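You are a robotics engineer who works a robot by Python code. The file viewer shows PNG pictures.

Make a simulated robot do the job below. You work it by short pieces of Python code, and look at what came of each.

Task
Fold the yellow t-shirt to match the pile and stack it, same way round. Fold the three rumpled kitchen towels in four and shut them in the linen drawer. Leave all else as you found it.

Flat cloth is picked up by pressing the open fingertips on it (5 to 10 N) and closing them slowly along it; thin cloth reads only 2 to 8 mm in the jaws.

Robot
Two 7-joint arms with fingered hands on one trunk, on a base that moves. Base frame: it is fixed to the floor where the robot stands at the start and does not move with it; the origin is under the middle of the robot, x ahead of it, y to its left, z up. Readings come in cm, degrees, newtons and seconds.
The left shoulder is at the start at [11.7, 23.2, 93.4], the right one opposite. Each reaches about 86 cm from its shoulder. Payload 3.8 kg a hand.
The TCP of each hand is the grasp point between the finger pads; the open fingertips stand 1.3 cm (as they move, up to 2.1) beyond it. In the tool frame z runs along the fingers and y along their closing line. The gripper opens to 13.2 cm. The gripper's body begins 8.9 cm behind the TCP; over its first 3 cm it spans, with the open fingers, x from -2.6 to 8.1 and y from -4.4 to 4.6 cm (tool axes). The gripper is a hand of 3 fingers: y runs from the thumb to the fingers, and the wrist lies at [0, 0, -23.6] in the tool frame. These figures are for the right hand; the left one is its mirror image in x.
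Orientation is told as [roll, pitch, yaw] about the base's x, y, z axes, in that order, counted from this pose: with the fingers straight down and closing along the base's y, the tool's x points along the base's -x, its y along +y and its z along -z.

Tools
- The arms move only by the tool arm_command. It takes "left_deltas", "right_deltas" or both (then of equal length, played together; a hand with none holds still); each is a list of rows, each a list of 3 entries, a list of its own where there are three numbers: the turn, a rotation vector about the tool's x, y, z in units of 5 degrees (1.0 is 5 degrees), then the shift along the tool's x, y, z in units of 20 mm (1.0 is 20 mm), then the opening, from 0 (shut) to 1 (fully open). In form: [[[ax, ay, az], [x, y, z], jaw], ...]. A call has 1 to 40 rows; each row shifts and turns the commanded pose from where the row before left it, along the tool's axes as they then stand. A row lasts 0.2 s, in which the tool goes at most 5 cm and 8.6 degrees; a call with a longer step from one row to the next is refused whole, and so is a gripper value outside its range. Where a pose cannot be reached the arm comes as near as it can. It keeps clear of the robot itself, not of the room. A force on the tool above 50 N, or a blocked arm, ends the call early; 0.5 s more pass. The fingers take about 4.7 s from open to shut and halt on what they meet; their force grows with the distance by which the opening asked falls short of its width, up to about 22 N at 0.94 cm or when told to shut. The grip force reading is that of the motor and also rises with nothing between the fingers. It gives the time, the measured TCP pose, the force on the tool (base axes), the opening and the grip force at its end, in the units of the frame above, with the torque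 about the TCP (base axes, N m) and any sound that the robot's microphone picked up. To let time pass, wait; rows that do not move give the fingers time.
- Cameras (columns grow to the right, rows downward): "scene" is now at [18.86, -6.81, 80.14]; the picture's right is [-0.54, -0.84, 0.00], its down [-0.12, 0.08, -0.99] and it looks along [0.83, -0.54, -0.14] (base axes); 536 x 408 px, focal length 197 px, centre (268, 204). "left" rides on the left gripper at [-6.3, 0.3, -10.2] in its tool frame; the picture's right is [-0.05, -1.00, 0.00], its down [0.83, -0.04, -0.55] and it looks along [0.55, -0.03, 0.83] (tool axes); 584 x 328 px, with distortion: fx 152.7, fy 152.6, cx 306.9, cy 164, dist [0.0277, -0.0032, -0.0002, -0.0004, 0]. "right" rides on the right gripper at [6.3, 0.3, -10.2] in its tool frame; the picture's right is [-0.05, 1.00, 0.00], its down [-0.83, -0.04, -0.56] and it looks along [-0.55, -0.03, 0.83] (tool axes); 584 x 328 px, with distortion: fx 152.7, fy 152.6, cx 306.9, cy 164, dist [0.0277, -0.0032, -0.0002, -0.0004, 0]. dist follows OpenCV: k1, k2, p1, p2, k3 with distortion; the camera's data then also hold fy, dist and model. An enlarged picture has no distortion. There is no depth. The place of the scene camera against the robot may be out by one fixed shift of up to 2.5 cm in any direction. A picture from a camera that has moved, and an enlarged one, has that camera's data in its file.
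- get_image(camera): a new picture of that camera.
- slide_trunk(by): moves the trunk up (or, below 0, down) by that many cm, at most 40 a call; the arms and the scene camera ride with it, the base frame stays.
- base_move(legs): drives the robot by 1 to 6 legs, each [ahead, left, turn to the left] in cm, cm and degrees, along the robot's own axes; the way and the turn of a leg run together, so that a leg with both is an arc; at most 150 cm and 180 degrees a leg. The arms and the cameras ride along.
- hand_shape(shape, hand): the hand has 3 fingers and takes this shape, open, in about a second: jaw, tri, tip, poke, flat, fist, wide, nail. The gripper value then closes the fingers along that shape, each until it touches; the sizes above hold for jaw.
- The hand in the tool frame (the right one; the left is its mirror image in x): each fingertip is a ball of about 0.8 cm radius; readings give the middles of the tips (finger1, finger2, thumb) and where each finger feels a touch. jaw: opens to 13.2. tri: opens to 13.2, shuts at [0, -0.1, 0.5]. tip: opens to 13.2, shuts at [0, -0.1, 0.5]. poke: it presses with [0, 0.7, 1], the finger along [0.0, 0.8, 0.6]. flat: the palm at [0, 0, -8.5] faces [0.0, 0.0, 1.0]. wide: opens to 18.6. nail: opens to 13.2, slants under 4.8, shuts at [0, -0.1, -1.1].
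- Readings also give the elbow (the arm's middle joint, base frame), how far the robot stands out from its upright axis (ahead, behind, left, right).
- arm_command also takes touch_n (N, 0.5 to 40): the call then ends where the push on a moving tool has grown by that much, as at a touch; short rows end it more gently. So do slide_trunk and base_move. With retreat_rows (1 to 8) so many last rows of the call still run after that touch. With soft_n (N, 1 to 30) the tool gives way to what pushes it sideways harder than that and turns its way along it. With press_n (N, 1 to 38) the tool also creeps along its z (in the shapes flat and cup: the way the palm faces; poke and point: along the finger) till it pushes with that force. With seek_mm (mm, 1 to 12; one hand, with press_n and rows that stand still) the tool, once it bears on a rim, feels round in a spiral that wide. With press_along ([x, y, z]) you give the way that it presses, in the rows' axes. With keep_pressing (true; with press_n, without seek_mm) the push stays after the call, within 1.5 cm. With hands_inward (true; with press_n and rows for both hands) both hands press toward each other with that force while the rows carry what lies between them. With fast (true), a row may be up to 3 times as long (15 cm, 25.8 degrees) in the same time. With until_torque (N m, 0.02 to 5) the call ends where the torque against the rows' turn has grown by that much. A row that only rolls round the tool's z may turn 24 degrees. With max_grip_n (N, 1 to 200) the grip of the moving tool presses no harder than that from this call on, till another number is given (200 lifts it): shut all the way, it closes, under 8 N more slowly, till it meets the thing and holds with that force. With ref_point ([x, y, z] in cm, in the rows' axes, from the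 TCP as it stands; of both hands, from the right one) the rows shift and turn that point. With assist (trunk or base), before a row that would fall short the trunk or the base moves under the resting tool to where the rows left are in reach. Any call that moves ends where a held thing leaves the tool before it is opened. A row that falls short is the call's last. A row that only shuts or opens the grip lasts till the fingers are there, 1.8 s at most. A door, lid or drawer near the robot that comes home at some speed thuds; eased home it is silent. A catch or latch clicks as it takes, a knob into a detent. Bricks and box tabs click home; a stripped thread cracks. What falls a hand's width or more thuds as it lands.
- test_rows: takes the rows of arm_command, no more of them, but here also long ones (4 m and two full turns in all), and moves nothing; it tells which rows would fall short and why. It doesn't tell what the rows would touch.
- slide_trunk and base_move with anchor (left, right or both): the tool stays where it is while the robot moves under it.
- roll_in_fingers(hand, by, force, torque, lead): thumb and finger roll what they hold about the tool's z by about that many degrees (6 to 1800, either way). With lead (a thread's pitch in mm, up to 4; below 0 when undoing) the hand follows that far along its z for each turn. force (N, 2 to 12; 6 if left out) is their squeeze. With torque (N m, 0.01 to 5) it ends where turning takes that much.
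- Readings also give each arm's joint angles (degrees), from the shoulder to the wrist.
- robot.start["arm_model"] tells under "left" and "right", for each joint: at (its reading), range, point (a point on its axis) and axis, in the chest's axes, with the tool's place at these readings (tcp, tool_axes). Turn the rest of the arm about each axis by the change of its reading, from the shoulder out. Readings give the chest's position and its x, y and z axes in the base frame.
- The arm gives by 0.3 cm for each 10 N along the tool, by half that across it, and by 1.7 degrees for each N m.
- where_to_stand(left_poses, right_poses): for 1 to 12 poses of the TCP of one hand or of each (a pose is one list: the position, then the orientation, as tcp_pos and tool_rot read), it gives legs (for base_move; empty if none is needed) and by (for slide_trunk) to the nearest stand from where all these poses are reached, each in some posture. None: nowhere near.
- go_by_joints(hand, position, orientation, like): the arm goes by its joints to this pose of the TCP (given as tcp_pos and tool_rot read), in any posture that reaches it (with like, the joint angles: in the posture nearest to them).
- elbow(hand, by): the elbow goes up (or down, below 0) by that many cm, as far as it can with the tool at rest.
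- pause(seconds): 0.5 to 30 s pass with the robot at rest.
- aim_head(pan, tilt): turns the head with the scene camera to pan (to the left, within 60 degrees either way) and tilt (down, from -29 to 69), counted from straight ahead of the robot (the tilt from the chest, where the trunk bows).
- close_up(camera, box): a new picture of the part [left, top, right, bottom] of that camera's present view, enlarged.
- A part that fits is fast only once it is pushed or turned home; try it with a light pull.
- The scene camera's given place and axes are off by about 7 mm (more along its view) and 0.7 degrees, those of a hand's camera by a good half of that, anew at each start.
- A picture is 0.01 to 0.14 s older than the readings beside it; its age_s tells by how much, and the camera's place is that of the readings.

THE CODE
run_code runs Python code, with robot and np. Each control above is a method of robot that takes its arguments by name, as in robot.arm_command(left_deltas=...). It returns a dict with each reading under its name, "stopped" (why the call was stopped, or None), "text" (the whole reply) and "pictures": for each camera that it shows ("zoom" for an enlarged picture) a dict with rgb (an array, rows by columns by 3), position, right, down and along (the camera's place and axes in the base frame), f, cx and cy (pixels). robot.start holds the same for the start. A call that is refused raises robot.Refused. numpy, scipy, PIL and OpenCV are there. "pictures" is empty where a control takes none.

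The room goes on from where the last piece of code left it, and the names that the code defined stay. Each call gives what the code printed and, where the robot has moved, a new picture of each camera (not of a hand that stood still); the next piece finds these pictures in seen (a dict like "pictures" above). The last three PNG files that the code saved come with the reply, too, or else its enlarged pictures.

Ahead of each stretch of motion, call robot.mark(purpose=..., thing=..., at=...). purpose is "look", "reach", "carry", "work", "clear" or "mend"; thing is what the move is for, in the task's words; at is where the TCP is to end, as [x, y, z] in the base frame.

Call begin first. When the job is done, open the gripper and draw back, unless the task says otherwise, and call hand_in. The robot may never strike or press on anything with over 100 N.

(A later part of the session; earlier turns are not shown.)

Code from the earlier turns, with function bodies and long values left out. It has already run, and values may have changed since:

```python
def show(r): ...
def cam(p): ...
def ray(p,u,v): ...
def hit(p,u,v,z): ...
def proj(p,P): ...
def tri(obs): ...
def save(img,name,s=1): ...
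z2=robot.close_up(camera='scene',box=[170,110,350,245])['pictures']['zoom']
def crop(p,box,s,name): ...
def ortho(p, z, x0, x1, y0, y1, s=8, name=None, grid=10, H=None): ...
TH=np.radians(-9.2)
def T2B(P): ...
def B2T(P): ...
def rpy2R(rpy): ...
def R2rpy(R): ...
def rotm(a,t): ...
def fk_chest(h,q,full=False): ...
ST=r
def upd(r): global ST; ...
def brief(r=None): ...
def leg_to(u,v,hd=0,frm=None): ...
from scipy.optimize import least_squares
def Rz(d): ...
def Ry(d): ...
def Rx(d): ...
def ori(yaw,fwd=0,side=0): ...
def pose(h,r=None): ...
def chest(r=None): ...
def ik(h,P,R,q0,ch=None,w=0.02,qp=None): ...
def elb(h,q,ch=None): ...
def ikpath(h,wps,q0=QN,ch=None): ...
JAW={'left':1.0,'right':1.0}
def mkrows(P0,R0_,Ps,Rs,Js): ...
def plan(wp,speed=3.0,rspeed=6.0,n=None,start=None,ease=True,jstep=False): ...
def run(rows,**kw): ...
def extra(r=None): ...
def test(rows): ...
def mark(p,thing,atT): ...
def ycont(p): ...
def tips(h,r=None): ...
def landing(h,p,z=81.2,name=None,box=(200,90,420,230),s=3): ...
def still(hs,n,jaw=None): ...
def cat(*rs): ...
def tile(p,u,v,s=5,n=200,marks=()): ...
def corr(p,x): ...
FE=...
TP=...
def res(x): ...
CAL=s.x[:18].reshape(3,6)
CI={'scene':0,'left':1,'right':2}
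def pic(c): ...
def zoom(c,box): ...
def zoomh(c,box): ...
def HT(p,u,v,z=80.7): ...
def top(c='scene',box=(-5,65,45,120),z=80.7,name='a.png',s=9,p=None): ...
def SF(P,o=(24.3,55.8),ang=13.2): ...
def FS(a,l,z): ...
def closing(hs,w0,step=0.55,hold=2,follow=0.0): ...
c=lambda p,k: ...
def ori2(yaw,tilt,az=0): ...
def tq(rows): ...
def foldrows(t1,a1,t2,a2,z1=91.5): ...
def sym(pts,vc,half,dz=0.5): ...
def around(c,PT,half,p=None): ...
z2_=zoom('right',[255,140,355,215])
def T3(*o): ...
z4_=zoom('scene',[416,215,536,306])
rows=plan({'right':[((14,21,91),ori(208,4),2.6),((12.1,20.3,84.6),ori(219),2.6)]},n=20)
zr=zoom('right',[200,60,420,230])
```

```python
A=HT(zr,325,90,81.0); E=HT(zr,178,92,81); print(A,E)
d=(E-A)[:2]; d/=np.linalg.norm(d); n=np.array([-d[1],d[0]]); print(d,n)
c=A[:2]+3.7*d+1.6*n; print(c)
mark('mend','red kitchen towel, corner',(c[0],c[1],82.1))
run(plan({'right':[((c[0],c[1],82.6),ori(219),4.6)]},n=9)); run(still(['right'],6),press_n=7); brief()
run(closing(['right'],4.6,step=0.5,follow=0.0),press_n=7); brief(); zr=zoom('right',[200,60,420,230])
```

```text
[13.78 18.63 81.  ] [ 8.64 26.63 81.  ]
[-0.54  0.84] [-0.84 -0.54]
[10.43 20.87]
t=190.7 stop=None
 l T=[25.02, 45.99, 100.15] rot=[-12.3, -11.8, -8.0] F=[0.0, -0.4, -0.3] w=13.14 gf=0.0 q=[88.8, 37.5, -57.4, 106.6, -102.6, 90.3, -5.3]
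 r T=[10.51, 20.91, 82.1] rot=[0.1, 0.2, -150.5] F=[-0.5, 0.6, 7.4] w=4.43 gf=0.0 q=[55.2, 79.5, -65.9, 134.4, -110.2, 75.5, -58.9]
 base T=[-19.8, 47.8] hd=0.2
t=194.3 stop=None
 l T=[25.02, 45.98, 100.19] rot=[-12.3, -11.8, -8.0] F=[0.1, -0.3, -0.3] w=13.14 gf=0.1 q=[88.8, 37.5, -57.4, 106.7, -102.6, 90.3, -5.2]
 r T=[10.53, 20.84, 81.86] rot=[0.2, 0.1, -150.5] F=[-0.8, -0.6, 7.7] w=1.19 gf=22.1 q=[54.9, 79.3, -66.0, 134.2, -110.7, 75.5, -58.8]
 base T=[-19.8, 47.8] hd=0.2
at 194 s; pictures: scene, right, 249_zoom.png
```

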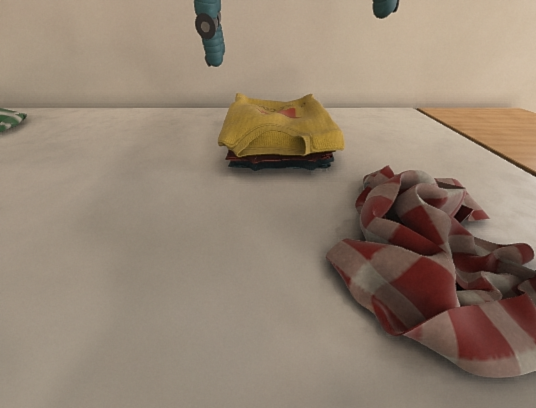

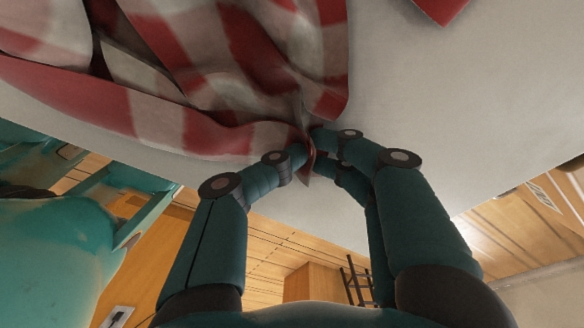

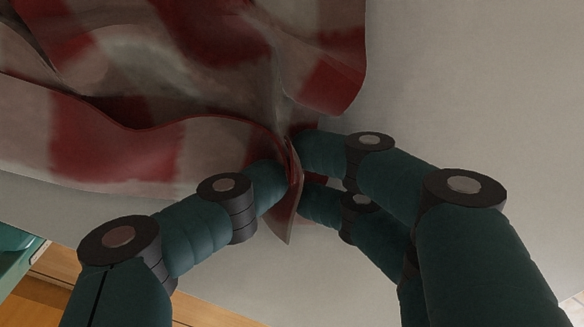

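```python
mark('work','shake out the red kitchen towel',(21,22,143))
rows=plan({'right':[((13,22,95),ori(210,8)),((18,23,118),ori2(192,40,10)),((21,22,143),ori2(180,85,15))]},speed=3.2)
t=tq(rows); print(t)
if t.startswith('every'):
    run(rows); brief(); extra()
    mark('look','red kitchen towel',(21,22,143)); upd(robot.aim_head(pan=-35,tilt=-5))
```

```text
every row is in reach
t=199.2 stop=None
 l T=[25.04, 45.98, 100.18] rot=[-12.3, -11.8, -8.0] F=[-0.2, -0.2, -0.2] w=13.14 gf=0.0 q=[88.6, 37.5, -57.5, 106.5, -102.7, 90.2, -5.4]
 r T=[20.95, 22.06, 142.81] rot=[-1.6, 85.2, -175.7] F=[-0.6, -0.1, -0.3] w=0.76 gf=22.1 q=[67.2, 93.8, 10.5, 129.8, -102.9, 72.8, -39.3]
 base T=[-19.8, 47.8] hd=0.2
  | right joints allow a turn about the tool's z of: [220.0, -130.0]
at 201 s; pictures: scene, right
```

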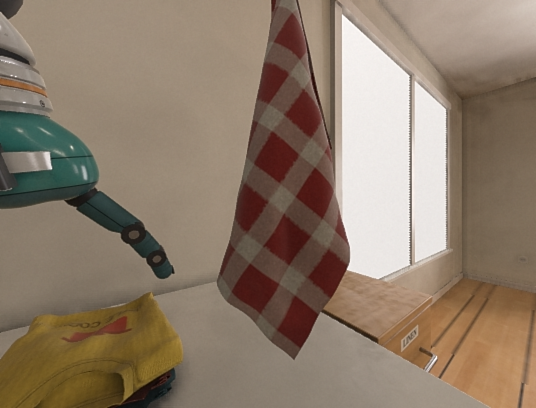

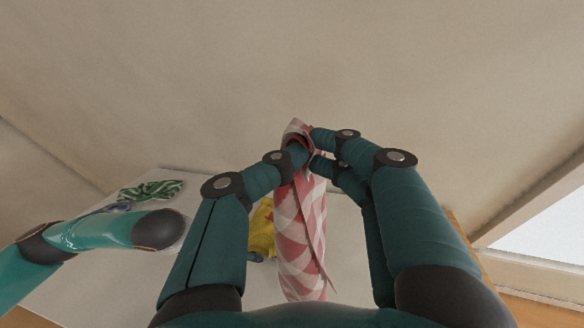

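```python
S=pic('scene'); Rr=pic('right'); print(B2T(S['position']),S['along'])
z1_=zoom('scene',[150,0,430,213]); z2_=zoom('right',[220,105,400,310]); z3_=zoom('scene',[170,170,410,370])
```

```text
[  2.12  40.76 109.56] [ 0.72 -0.7  -0.01]
at 202 s; pictures: 257_zoom.png, 258_zoom.png, 259_zoom.png
```

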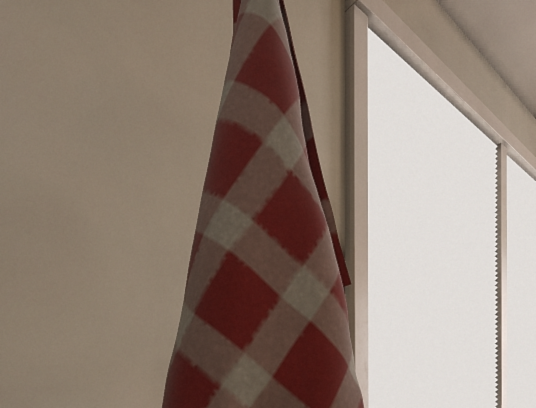

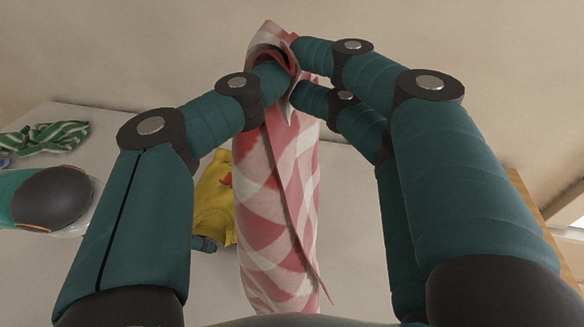

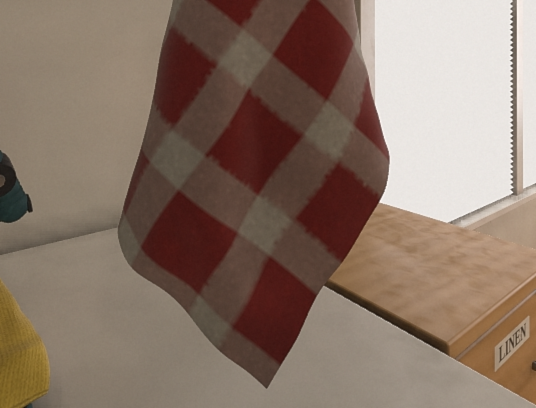

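```python
def RB(x,y,z,r=None):
    "robot-frame point -> table frame"
    b=(r or ST)['robot x, y, heading']; t=np.radians(b[2]); return tuple(B2T([b[0]+x*np.cos(t)-y*np.sin(t),b[1]+x*np.sin(t)+y*np.cos(t),z]))
mark('work','shake out the red kitchen towel',(-5,20,146))
upd(robot.base_move(legs=[leg_to(-51,28)])); brief()
upd(robot.hand_shape(shape='tip',hand='left')); JAW['left']=1.0; print(ST['left_fingertips'])
rows=plan({'right':[(RB(45,-17,145),ori2(180,85,38)),(RB(46,-9,146),ori2(180,85,60))],
           'left':[(RB(45,12,98),ori2(20,40,-70),6),(RB(45,12,92),ori2(0,88,-85),6)]},speed=2.2)
t=tq(rows); print(t)
```

```text
t=205.2 stop=None
 l T=[-6.86, 26.36, 100.2] rot=[-12.3, -11.9, -8.1] F=[0.1, -0.2, -0.3] w=13.14 gf=0.1 q=[88.6, 37.5, -57.5, 106.5, -102.7, 90.2, -5.4]
 r T=[-11.07, 2.46, 142.77] rot=[-0.8, 85.1, -174.9] F=[0.1, 0.3, -0.3] w=0.76 gf=22.5 q=[67.1, 93.8, 10.5, 129.8, -102.8, 72.8, -39.4]
 base T=[-51.4, 28.1] hd=-0.3
[[-1.15, 7.37, 0.53], [1.18, 7.38, 0.44], [0.03, -7.5, 0.42]]
every row is in reach
at 206 s; pictures: scene, right, left
```

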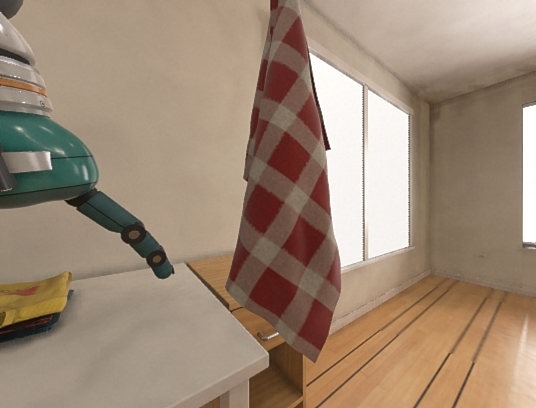

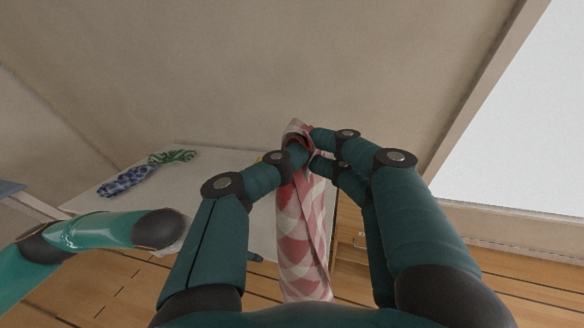

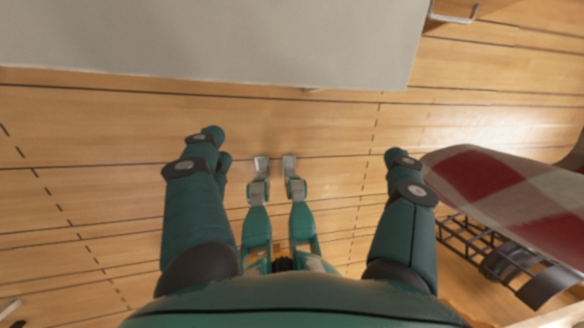

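```python
mark('reach','red kitchen towel, lowest corner',RB(45,12,92))
run(rows); upd(robot.aim_head(pan=-12,tilt=10)); upd(robot.pause(seconds=1.5)); brief(); print(ST['left_fingertips'])
```

```text
t=213.6 stop=None
 l T=[-6.41, 39.88, 92.0] rot=[3.6, -88.0, -97.7] F=[0.7, 0.2, -0.1] w=5.98 gf=0.0 q=[25.5, 35.4, -10.1, 88.3, -57.5, 70.3, -172.6]
 r T=[-5.45, 18.89, 145.96] rot=[0.9, 85.0, -128.6] F=[0.0, 0.2, -0.4] w=0.68 gf=22.1 q=[88.7, 62.6, -10.5, 103.5, -81.7, 61.3, -79.5]
 base T=[-51.4, 28.1] hd=-0.3
[[-1.27, 3.74, 0.49], [1.16, 3.83, 0.59], [0.01, -3.87, 0.41]]
at 214 s; pictures: scene, right, left
```

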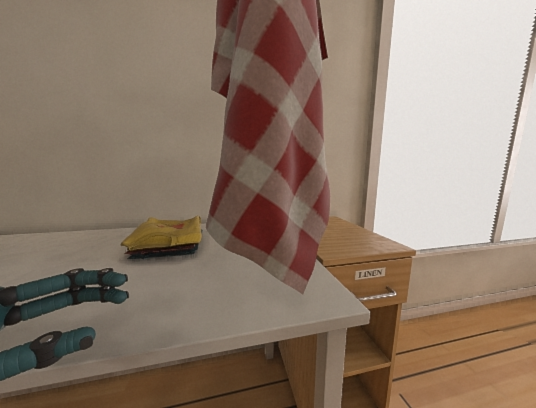

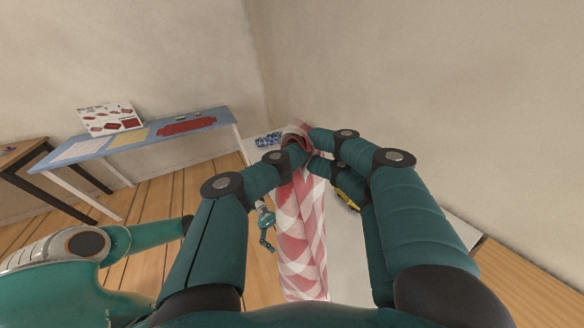

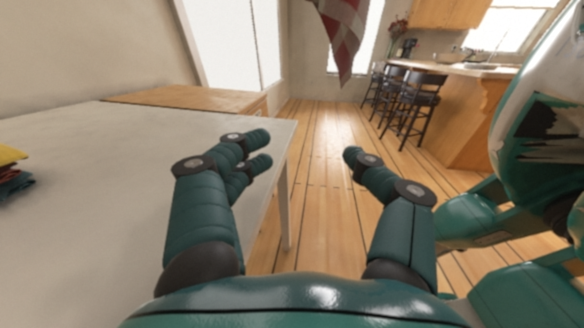

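```python
S=pic('scene'); Ll=pic('left')
zs=zoom('scene',[230,200,360,299]); zl=zoom('left',[270,0,430,100])
print(T3((S,304,293),(Ll,342,88)))
print(proj(S,tips('left')))
```

```text
(array([-10.5,  18.5,  93.9]), [0.51, 0.51])
[[114.39 284.78]
 [117.52 302.2 ]
 [ 75.79 348.23]]
at 215 s; pictures: 270_zoom.png, 271_zoom.png
```

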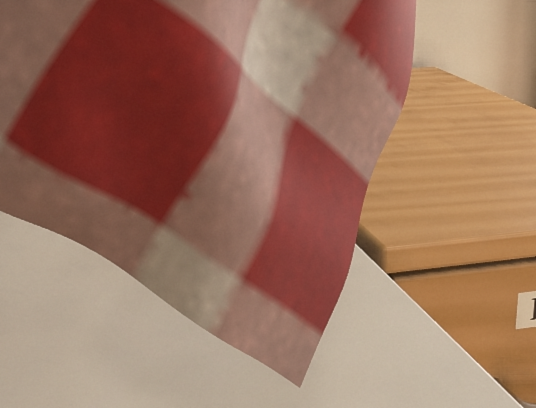

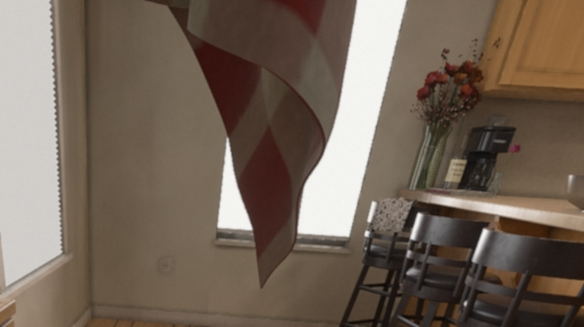

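```python
def corrS(p,x):
    q=corr(p,x[:6]); q['position']=q['position']+Rz(np.degrees(TH))@x[6:9]; return q
Sraw=robot.get_image(camera='scene')['pictures']['scene']; tl=tips('left')
zt=robot.close_up(camera='scene',box=[40,255,170,354])['pictures']['zoom']
save(zt['rgb'],'a.png')
G=np.array([-10.5,18.5,93.9])+[-0.3,0.7,2.4]
def pre(G,R,d): return tuple(B2T(T2B(G)-d*R[:,2]))
for tilt,az in [(118,-68),(110,-68),(100,-70)]:
    R=ori2(0,tilt,az); print(tilt,az,tq(plan({'left':[(pre(G,R,9),R,6),(tuple(G),R,6)]})))
```

```text
118 -68 left hand would fall short: row 5, 6, 7, 8 (row 5: joint 7 at its end (1 is at the shoulder); short by 2.4 cm and 6.0 degrees; another posture of the 
110 -68 left hand would fall short: row 5, 6, 7 (row 5: the arm would meet the robot's body; short by 1.3 cm and 3.0 degrees; another posture of the arm reach
100 -70 every row is in reach
at 215 s; pictures: scene, a.png
```

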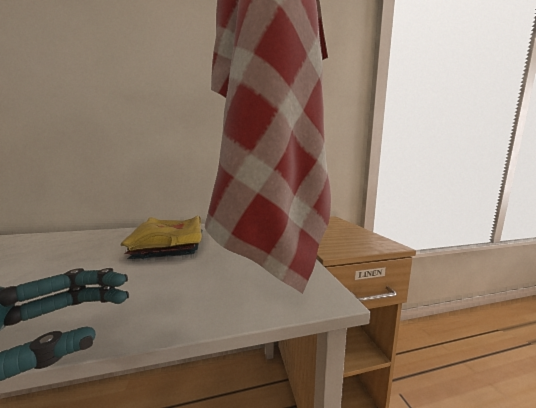

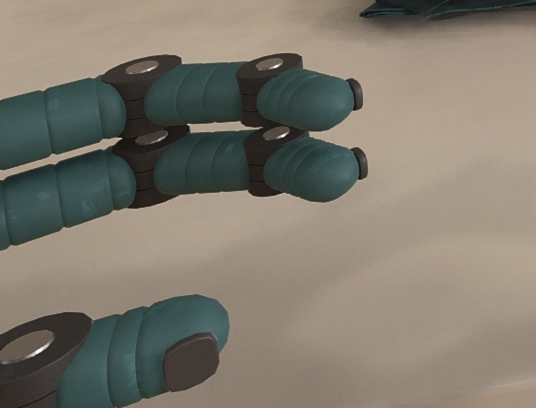

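```python
SPT=[(p,X,u,v,1) for p,X,u,v in TP]+[(zt,tl[0],325,103,4),(zt,tl[1],328,173,4),(zt,tl[2],195,335,4)]
for k,uvp in dict(A=(16.6,59.9),B=(6.6,96.9),C=(12.7,87.1),D=(16.2,88.4),E=(51.1,60.2)).items():
    p,_,u,v=FE[k][0]; SPT.append((p,T2B([*uvp,80.68]),u,v,1))
SPT+=[(z2,T2B([15.1,19.0,81.1]),410,283,3),(z2,T2B([11.0,16,81.2]),437,308,3)]
def fitS():
    def rs(x):
        r=[]
        for p,X,u,v,k in SPT:
            dist=np.linalg.norm(X-p['position']); sg=np.hypot(0.8*k,0.35*p['f']/dist)
            r+=list((proj(corrS(p,x),X)[0]-[u,v])/sg)
        return np.array(r+list(x/[.5,.5,.8,.6,.6,.6,1.5,1.5,1.5]))
    s=least_squares(rs,np.zeros(9),loss='soft_l1'); print(s.x,np.sqrt(np.mean(s.fun**2))); print(s.fun[:-9].reshape(-1,2).T); return s.x
CS=fitS()
def fix(c,p): return corrS(p,CS) if c=='scene' else corr(p,CAL[CI[c]])
def pic(c): return fix(c,robot.get_image(camera=c)['pictures'][c])
def zoom(c,box): return fix(c,robot.close_up(camera=c,box=[int(b) for b in box])['pictures']['zoom'])
print(proj(Ll,tips('left')))
S=pic('scene'); tip=T3((S,304,293),(zl,262,288)); print(tip)
G=tip[0]+[-0.3,0.7,2.4]; R=ori2(180,95,-68)
rows=plan({'left':[(tuple((B2T(ST['left_tcp_pos'])+np.array(pre(G,R,8)))/2),ori2(90,92,-76),6),(pre(G,R,8),R,6)]},rspeed=8)
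t=tq(rows); print(t)
if t.startswith('every'): run(rows); brief(); print(ST['left_fingertips'])
```

```text
[ 0.18 -0.43 -0.05 -0.03 -0.26 -0.43  0.04  0.78 -1.19] 0.7393385328819206
[[ 0.23 -0.4   0.47  0.64  0.99  0.78  0.86 -0.85 -0.88 -0.35  0.02  0.99 -1.59  0.32 -0.84  0.    0.13  0.34 -0.47 -0.29]
 [ 0.07 -0.04  0.45 -2.48  0.04 -0.03  0.58 -1.12 -0.41 -0.4  -0.15 -0.1   0.7   0.73 -0.03  0.06  0.18  1.46 -1.81  0.07]]
[[262.61 134.08]
 [264.63 158.86]
 [353.15 153.89]]
(array([-10.4,  18.3,  93.5]), [0.24, 0.24])
every row is in reach
t=220.1 stop=None
 l T=[-13.74, 26.38, 95.21] rot=[178.6, 85.1, -78.5] F=[0.6, 0.2, -0.2] w=5.98 gf=0.0 q=[26.3, 47.3, -47.7, 120.5, -18.2, 7.3, -29.6]
 r T=[-5.45, 18.88, 145.96] rot=[0.8, 85.0, -128.6] F=[-0.2, 0.5, -0.4] w=0.68 gf=22.2 q=[88.8, 62.7, -10.5, 103.5, -81.7, 61.3, -79.4]
 base T=[-51.4, 28.1] hd=-0.3
[[-1.27, 3.74, 0.49], [1.16, 3.83, 0.59], [0.01, -3.87, 0.41]]
at 220 s; pictures: scene, left
```

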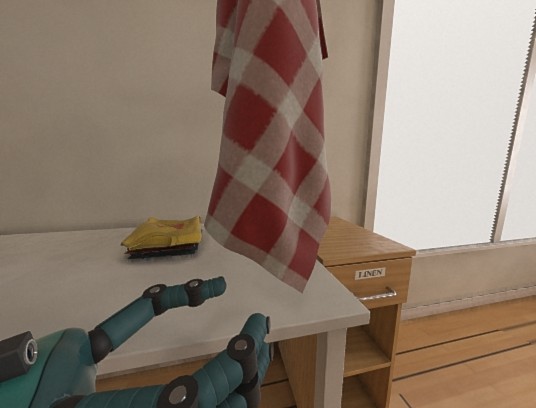

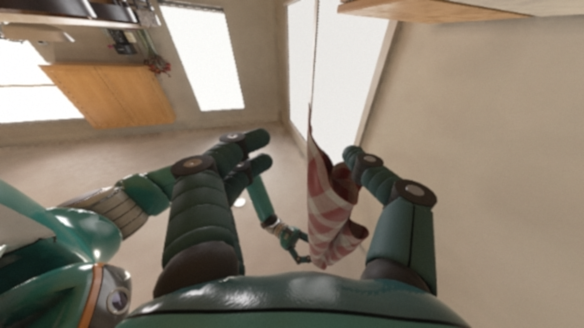

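```python
S=pic('scene'); Ll=pic('left'); zl2=zoom('left',[250,80,390,200]); zs=zoom('scene',[240,220,360,311])
tip=T3((S,303.5,292.5),(zl,262,288),(Ll,309.5,102)); print(tip)
P,Rm=pose('left'); print('tip in tool',Rm.T@(T2B(tip[0])-P))
G=tip[0]+[-0.35,0.8,2.5]
mark('reach','red kitchen towel, lowest corner',G)
run(plan({'left':[(tuple(G),R,3.5)]},n=7)); brief()
zl3=zoom('left',[230,80,390,220])
```

```text
(array([-10.5,  18.4,  93.6]), [0.22, 0.33, 0.17])
tip in tool [-2.34 -0.01  8.45]
t=221.9 stop=None
 l T=[-10.82, 19.19, 96.05] rot=[-179.8, 85.1, -77.0] F=[0.4, 0.1, -0.4] w=3.53 gf=0.1 q=[37.2, 37.6, -54.1, 113.6, -18.5, 0.1, -28.8]
 r T=[-5.45, 18.88, 145.97] rot=[0.9, 85.0, -128.5] F=[0.0, 0.2, -0.4] w=0.68 gf=22.0 q=[88.8, 62.7, -10.5, 103.5, -81.7, 61.3, -79.4]
 base T=[-51.4, 28.1] hd=-0.3
at 222 s; pictures: scene, left, 284_zoom.png, 285_zoom.png, 287_zoom.png
```

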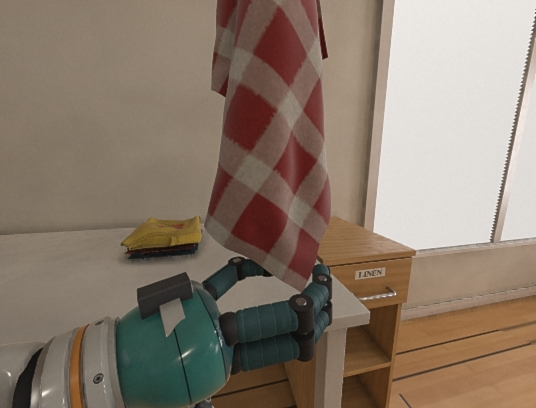

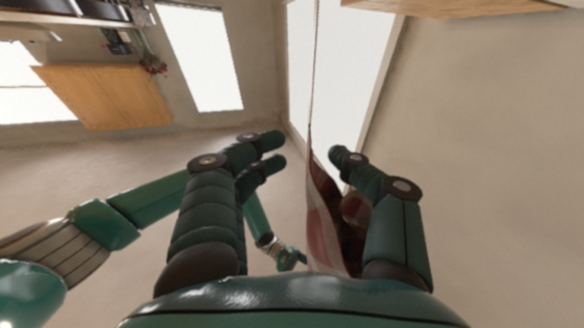

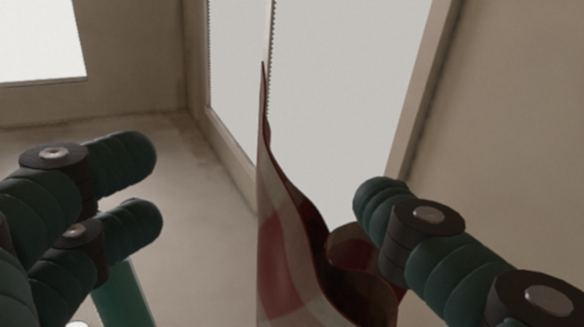

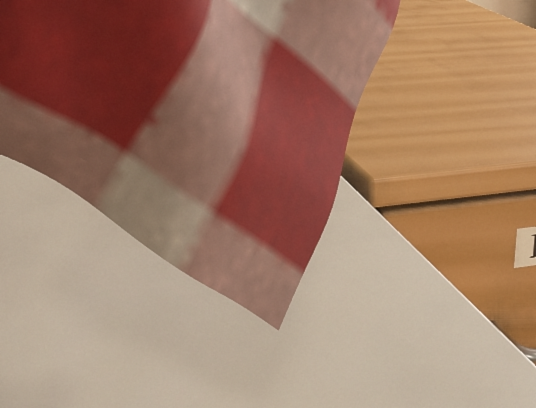

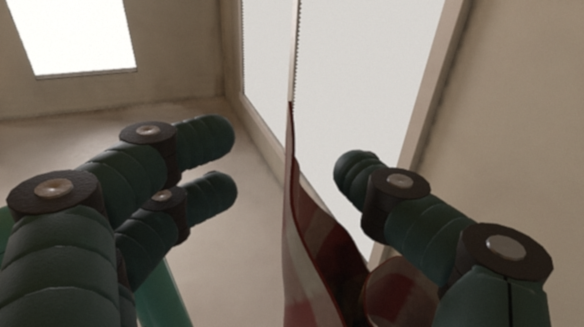

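```python
tip=T3((zl2,263,62),(zl3,291,102),(zs,279,330)); P,Rm=pose('left'); print(tip,'tip in tool',Rm.T@(T2B(tip[0])-P))
run(still(['left'],3,jaw=0)); brief(); print(ST['left_fingertips']); extra(); zl3=zoom('left',[230,80,390,220])
```

```text
(array([-10.6,  18.5,  93.8]), [0.03, 0.07, 0.04]) tip in tool [-2.3   0.06  0.52]
t=224.8 stop=None
 l T=[-10.84, 19.2, 96.06] rot=[-179.3, 85.1, -76.5] F=[0.6, 0.0, -0.3] w=0.00 gf=22.2 q=[37.2, 37.6, -54.1, 113.7, -18.5, 0.1, -28.8]
 r T=[-5.45, 18.89, 145.96] rot=[0.9, 85.0, -128.5] F=[0.0, 0.3, -0.6] w=0.68 gf=21.9 q=[88.8, 62.7, -10.5, 103.5, -81.7, 61.3, -79.4]
 base T=[-51.4, 28.1] hd=-0.3
[[-1.12, 0.4, 0.52], [1.22, 0.48, 0.58], [-0.07, -0.42, 0.42]]
  | left_mean force: [0.46, 0.05, -0.34]
  | right_mean force: [-0.01, 0.38, -0.42]
  | left joints allow a turn about the tool's z of: [290.0, -360.0]
at 225 s; pictures: scene, left, 290_zoom.png
```

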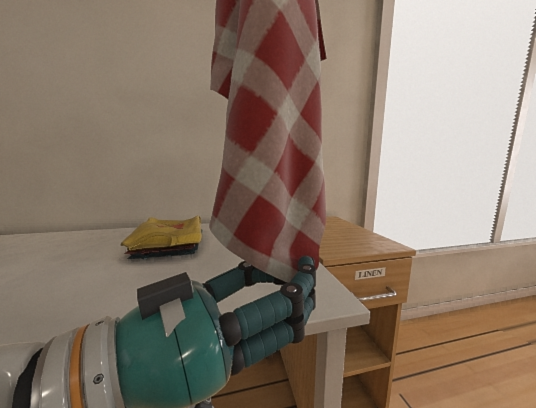

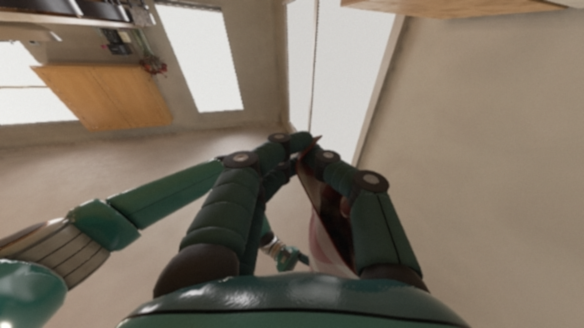

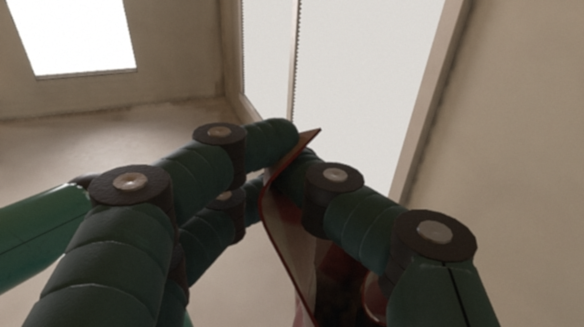

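```python
mark('work','shake out the red kitchen towel',RB(44,18,121))
rows=plan({'left':[(RB(42,6,106),ori2(180,65,-68)),(RB(44,17,121),ori2(180,32,-60))],'right':[(RB(46,-18,137),ori2(180,85,60)),(RB(46,-26,122),ori2(180,85,60))]},speed=3)
t=tq(rows); print(t)
if t.startswith('every'): run(rows); brief(); extra()
```

```text
every row is in reach
t=228.6 stop=None
 l T=[-7.36, 45.02, 120.99] rot=[0.2, 32.3, 110.6] F=[0.1, -0.3, -0.5] w=0.00 gf=22.3 q=[163.6, 79.5, -136.1, 108.4, -35.1, 54.6, 63.9]
 r T=[-5.62, 1.87, 121.98] rot=[-1.9, 85.0, -130.8] F=[-0.2, 0.6, -0.8] w=0.68 gf=22.4 q=[30.7, 55.5, 24.5, 111.4, -66.3, 66.7, -118.3]
 base T=[-51.4, 28.1] hd=-0.3
  | left joints allow a turn about the tool's z of: [250.0, -40.0]
  | right joints allow a turn about the tool's z of: [350.0, -60.0]
at 229 s; pictures: scene, right, left
```

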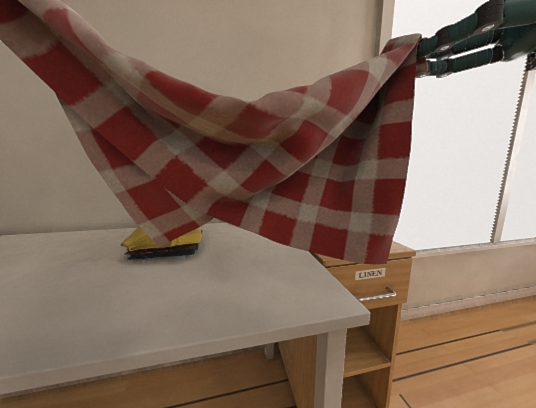

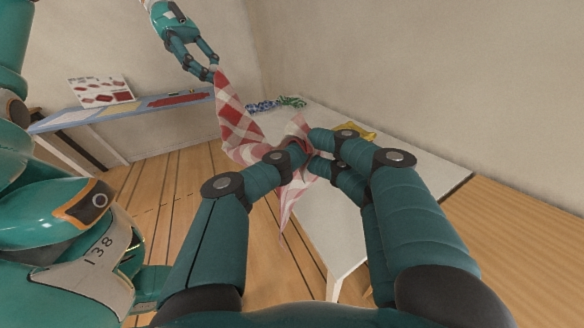

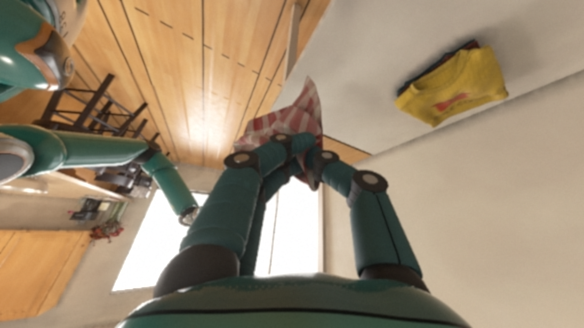

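```python
mark('work','shake out the red kitchen towel',RB(47,-12,93))
rows=plan({'left':[(RB(45,11,128),ori2(180,34,-60)),(RB(46,6,133),ori2(180,36,-60))],'right':[(RB(46,-23,106),ori2(180,85,62)),(RB(47,-10,92),ori2(180,85,65))]},speed=3)
t=tq(rows); print(t)
if t.startswith('every'):
    run(rows); run(still(['right'],3,jaw=3.5))
    mark('clear','red kitchen towel',RB(42,-20,92))
    run(plan({'right':[(RB(42,-20,92),ori2(180,85,65),6)]},n=7)); upd(robot.aim_head(pan=5,tilt=15)); upd(robot.pause(seconds=1.5)); brief(); extra()
```

```text
every row is in reach
t=237.6 stop=None
 l T=[-5.37, 33.74, 132.92] rot=[-0.2, 35.7, 110.8] F=[0.3, 0.2, -0.6] w=0.00 gf=22.4 q=[153.3, 65.2, -107.2, 88.6, -36.7, 66.1, 79.0]
 r T=[-9.57, 7.85, 92.05] rot=[1.8, 84.9, -122.4] F=[-0.2, 0.7, -0.1] w=5.98 gf=0.2 q=[6.6, 29.0, 11.2, 106.3, -72.1, 67.6, -161.3]
 base T=[-51.4, 28.1] hd=-0.3
  | left_mean force: [0.29, 0.07, -0.67]
  | right_mean force: [-0.06, 0.5, -0.12]
at 238 s; pictures: scene, right, left
```

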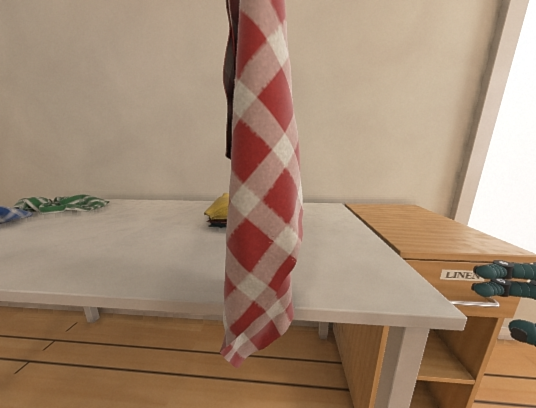

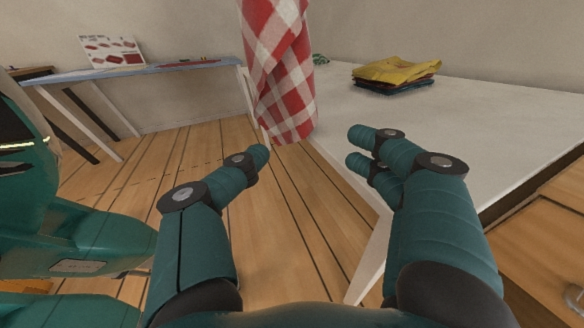

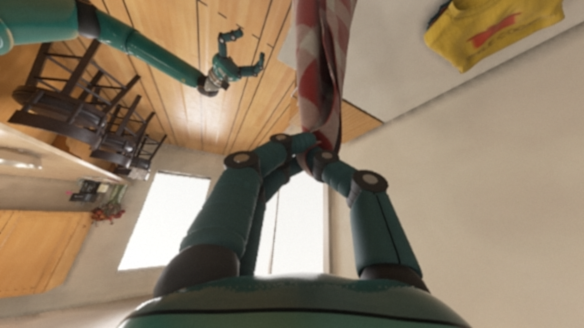

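```python
zs=zoom('scene',[150,20,390,203]); zs2=zoom('scene',[150,200,390,383]); zr=zoom('right',[160,0,420,150]); zl=zoom('left',[230,0,420,190])
save(np.hstack([zs['rgb'],zs2['rgb']]),'a.png'); save(zr['rgb'],'b.png',1.4); save(zl['rgb'],'c.png',1.2)
```

```text
at 240 s; pictures: a.png, b.png, c.png
```

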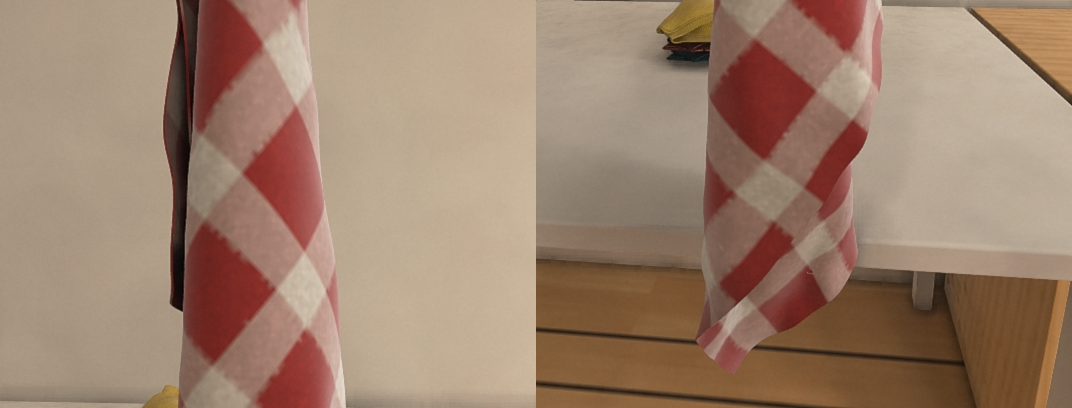

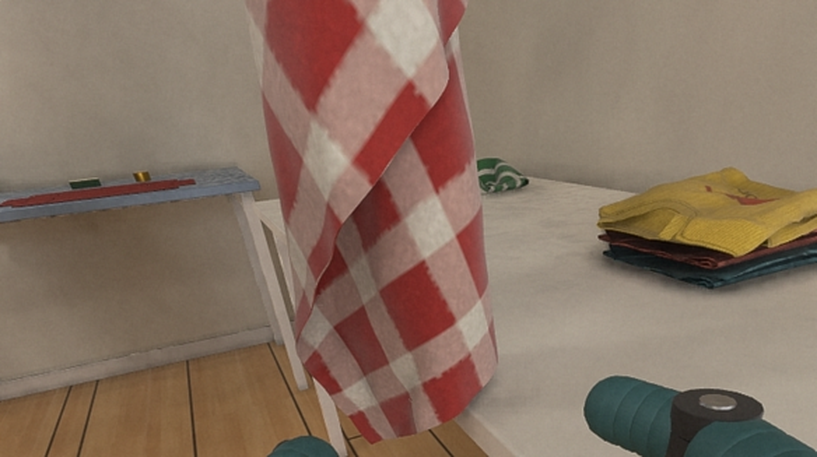

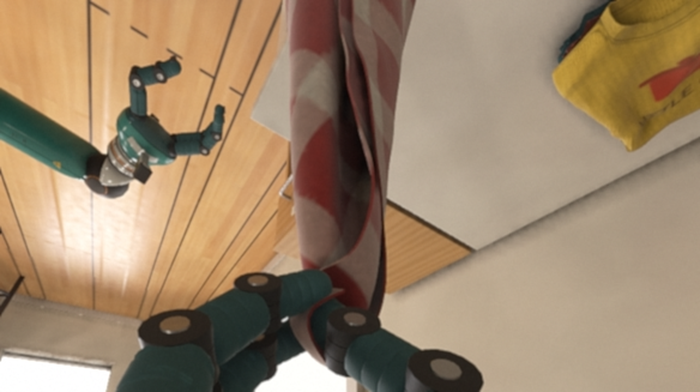

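```python
mark('work','turn the red kitchen towel to show its corner',RB(47,6,137))
rows=plan({'left':[(RB(46.5,6,135),ori2(90,52,-55)),(RB(47,6,137),ori2(0,75,-50))],
           'right':[(RB(42,-20,96),ori2(135,85,65)),(RB(42,-20,100),ori2(90,85,65))]},rspeed=8)
t=tq(rows); print(t)
rows2=plan({'left':[(RB(46.5,6,135),ori2(90,52,-55)),(RB(47,6,137),ori2(0,75,-50))],
           'right':[(RB(42,-21,96),ori2(90,88,65)),(RB(42,-21,102),ori2(0,92,65))]},rspeed=8)
t2=tq(rows2); print(t2)
if t2.startswith('every'): run(rows2); upd(robot.pause(seconds=2)); brief(); extra()
```

```text
every row is in reach
every row is in reach
t=247.6 stop=None
 l T=[-4.4, 33.85, 137.02] rot=[0.5, -75.2, -59.5] F=[0.5, -0.1, -0.5] w=0.00 gf=22.0 q=[132.1, 85.4, -83.5, 117.9, -79.5, 28.4, -61.9]
 r T=[-9.57, 6.94, 101.95] rot=[176.3, -88.0, -120.6] F=[0.0, 0.4, -0.3] w=5.98 gf=0.1 q=[5.8, 61.9, -4.6, 113.3, -29.7, 40.8, 1.7]
 base T=[-51.4, 28.1] hd=-0.3
  | left_mean force: [0.52, -0.1, -0.59]
  | right_mean force: [-0.09, 0.22, -0.12]
at 248 s; pictures: scene, right, left
```

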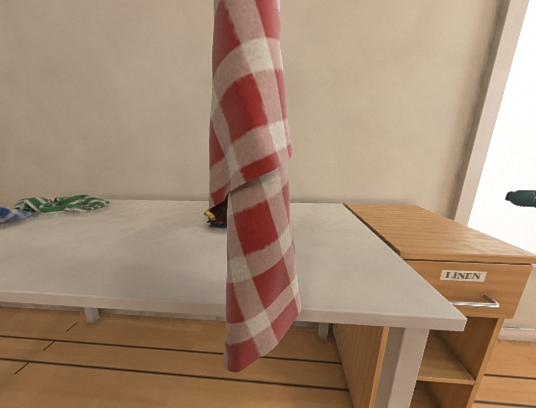

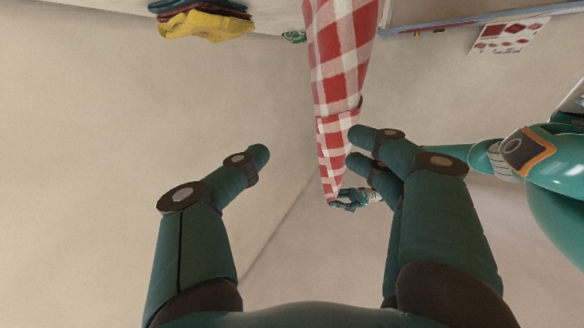

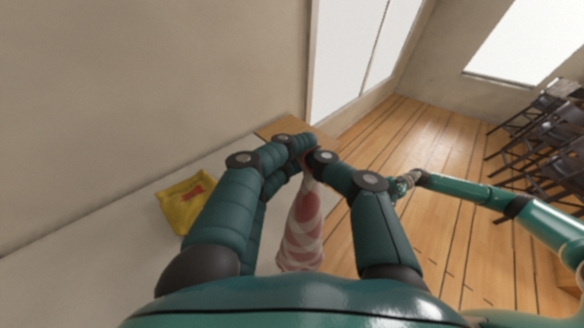

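```python
zs=zoom('scene',[170,110,330,232]); zs2=zoom('scene',[170,240,350,377]); zr=zoom('right',[270,60,410,215]); zl=zoom('left',[230,130,390,290])
save(np.hstack([zs['rgb'],zs2['rgb']]),'a.png'); save(zr['rgb'][::-1,::-1],'b.png',1.4); save(zl['rgb'],'c.png',1.2)
```

```text
at 249 s; pictures: a.png, b.png, c.png
```

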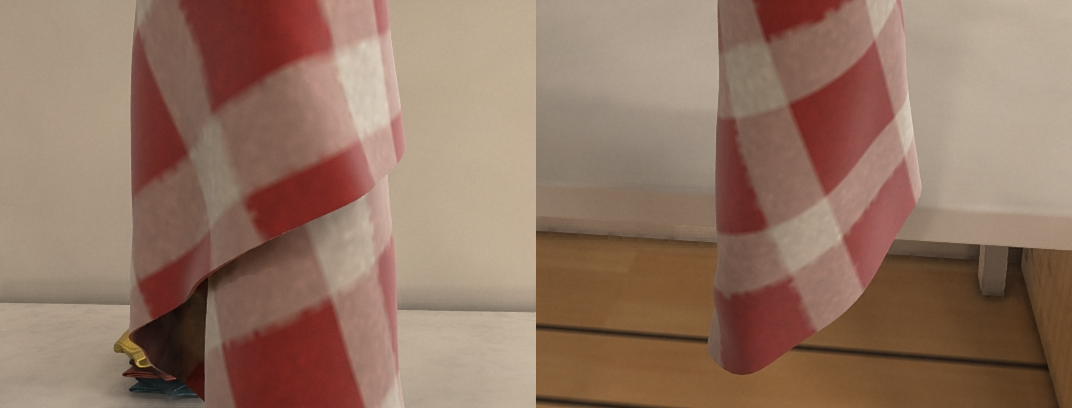

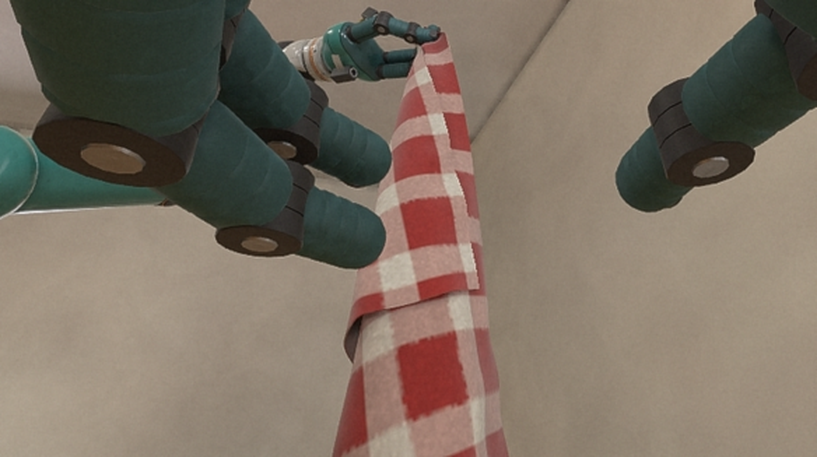

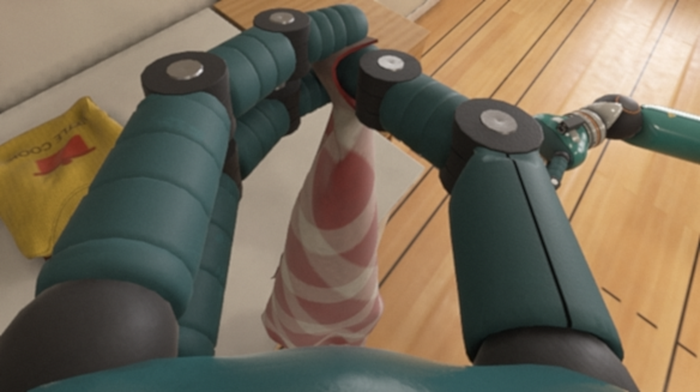

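```python
D=T3((zr,583-478/1.4,326-290/1.4),(zs,402,160)); print(D)
mark('work','turn the red kitchen towel to show its corner',RB(45,4,137))
rows=plan({'left':[(RB(45,4,137),ori2(-40,52,-88))],'right':[(RB(41,-17,106),ori2(0,92,80),5)]},rspeed=5)
t=tq(rows); print(t)
if t.startswith('every'): run(rows); upd(robot.pause(seconds=2)); brief(); extra()
```

```text
(array([ -1.3,  29. , 106.1]), [1.0, 1.0])
every row is in reach
t=254.3 stop=None
 l T=[-6.38, 31.95, 136.99] rot=[39.3, -37.2, -151.1] F=[0.4, 0.0, -0.7] w=0.00 gf=22.3 q=[119.6, 62.8, -59.9, 77.5, -39.6, 79.0, -160.6]
 r T=[-10.48, 10.87, 105.99] rot=[177.4, -87.8, -106.8] F=[-0.3, 0.0, 0.1] w=4.97 gf=0.1 q=[19.3, 64.0, -10.7, 110.1, -27.8, 51.5, 7.2]
 base T=[-51.4, 28.1] hd=-0.3
  | left_mean force: [0.42, 0.01, -0.64]
  | right_mean force: [-0.3, 0.1, -0.12]
at 254 s; pictures: scene, right, left
```

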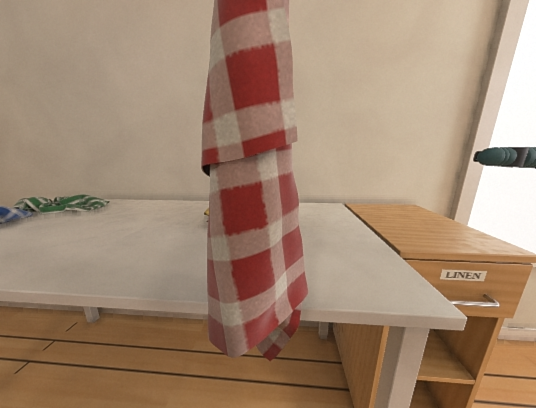

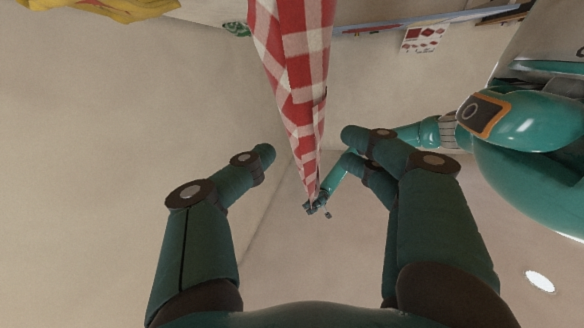

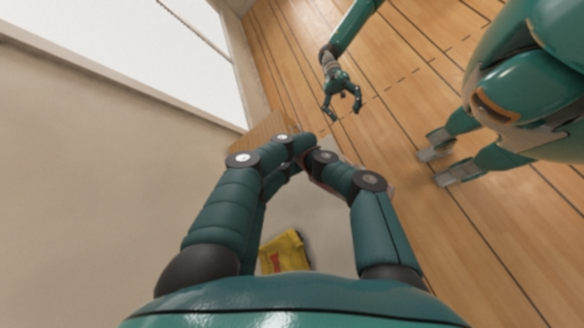

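```python
zs=zoom('scene',[190,80,330,187]); zr=zoom('right',[260,50,380,170]); save(zs['rgb'],'a.png',1.3); save(zr['rgb'][::-1,::-1],'b.png',1.5); print(zr['rgb'].shape)
```

```text
(327, 584, 3)
at 256 s; pictures: a.png, b.png
```

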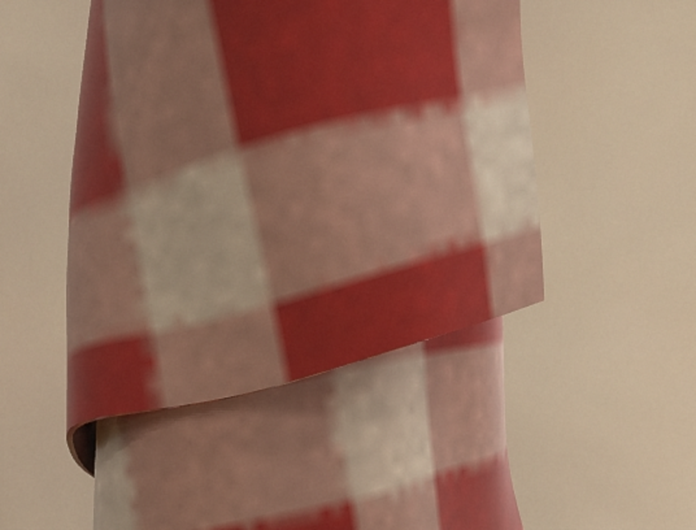

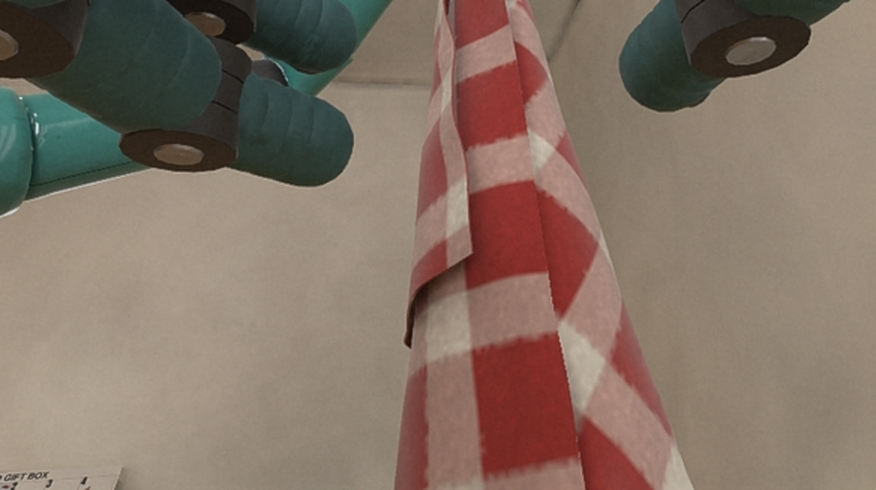

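```python
rr=lambda x,y,s=1.5: (583-x/s,326-y/s)
D=T3((zs,543/1.3,300/1.3),(zr,*rr(472,254))); print('D',D)
print('p1',T3((zs,491/1.3,317/1.3),(zr,*rr(447,269))))
print('p2',T3((zs,288/1.3,380/1.3),(zr,*rr(412,303))))
print('up',T3((zs,539/1.3,228/1.3),(zr,*rr(468,220))),T3((zs,526/1.3,88/1.3),(zr,*rr(465,172))))
print('inner',T3((zs,500/1.3,345/1.3),(zr,*rr(548,273))),T3((zs,427/1.3,350/1.3),(zr,*rr(467,288))))
print(B2T(zs['position']),B2T(zr['position']))
```

```text
D (array([ -8.1,  28.5, 107.3]), [0.44, 0.44])
p1 (array([ -9. ,  29.5, 107. ]), [0.46, 0.46])
p2 (array([-10.3,  33.1, 106.1]), [0.78, 0.78])
up (array([ -8.2,  28.6, 108.7]), [0.52, 0.52]) (array([ -8.1,  29. , 111. ]), [0.45, 0.45])
inner (array([ -4.8,  29.2, 106.6]), [0.55, 0.55]) (array([ -8.1,  30.8, 106.4]), [0.53, 0.53])
[-28.26  29.85 105.84] [-12.44   2.15 100.13]
at 256 s; pictures: none, as the robot has not moved
```

```python
def tcp_for_thumb(th,R,w):
    return tuple(B2T(T2B(th)-R@np.array([0,-(w/2+0.85),0.42])))
Rg=ori2(0,92,105)
mark('reach','red kitchen towel, second corner',tcp_for_thumb((-8.5,30.5,108.9),Rg,3))
rows=plan({'right':[(tcp_for_thumb((-4.6,19,108),ori2(0,92,95),3),ori2(0,92,95),3.0),(tcp_for_thumb((-5.6,26,108.9),Rg,3),Rg,3.0)]},speed=2,rspeed=5)
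t=tq(rows); print(t)
if t.startswith('every'):
    run(rows); brief(); zr2=zoom('right',[240,80,380,200]); zs2=zoom('scene',[230,70,390,192]); print(B2T(tips('right')))
```

```text
every row is in reach
t=258.6 stop=None
 l T=[-6.38, 31.94, 136.99] rot=[39.3, -37.2, -151.1] F=[0.5, 0.0, -0.7] w=0.00 gf=22.2 q=[119.6, 62.8, -59.9, 77.5, -39.6, 79.0, -160.6]
 r T=[-7.83, 25.0, 108.87] rot=[-176.4, -88.4, -87.9] F=[-0.3, 0.1, -0.1] w=2.99 gf=0.1 q=[53.4, 46.3, -32.2, 90.8, -33.2, 66.7, 13.9]
 base T=[-51.4, 28.1] hd=-0.3
[[-10.25  24.88 107.66]
 [-10.19  24.8  110.12]
 [ -5.57  26.   108.85]]
at 259 s; pictures: scene, right, 323_zoom.png, 324_zoom.png
```

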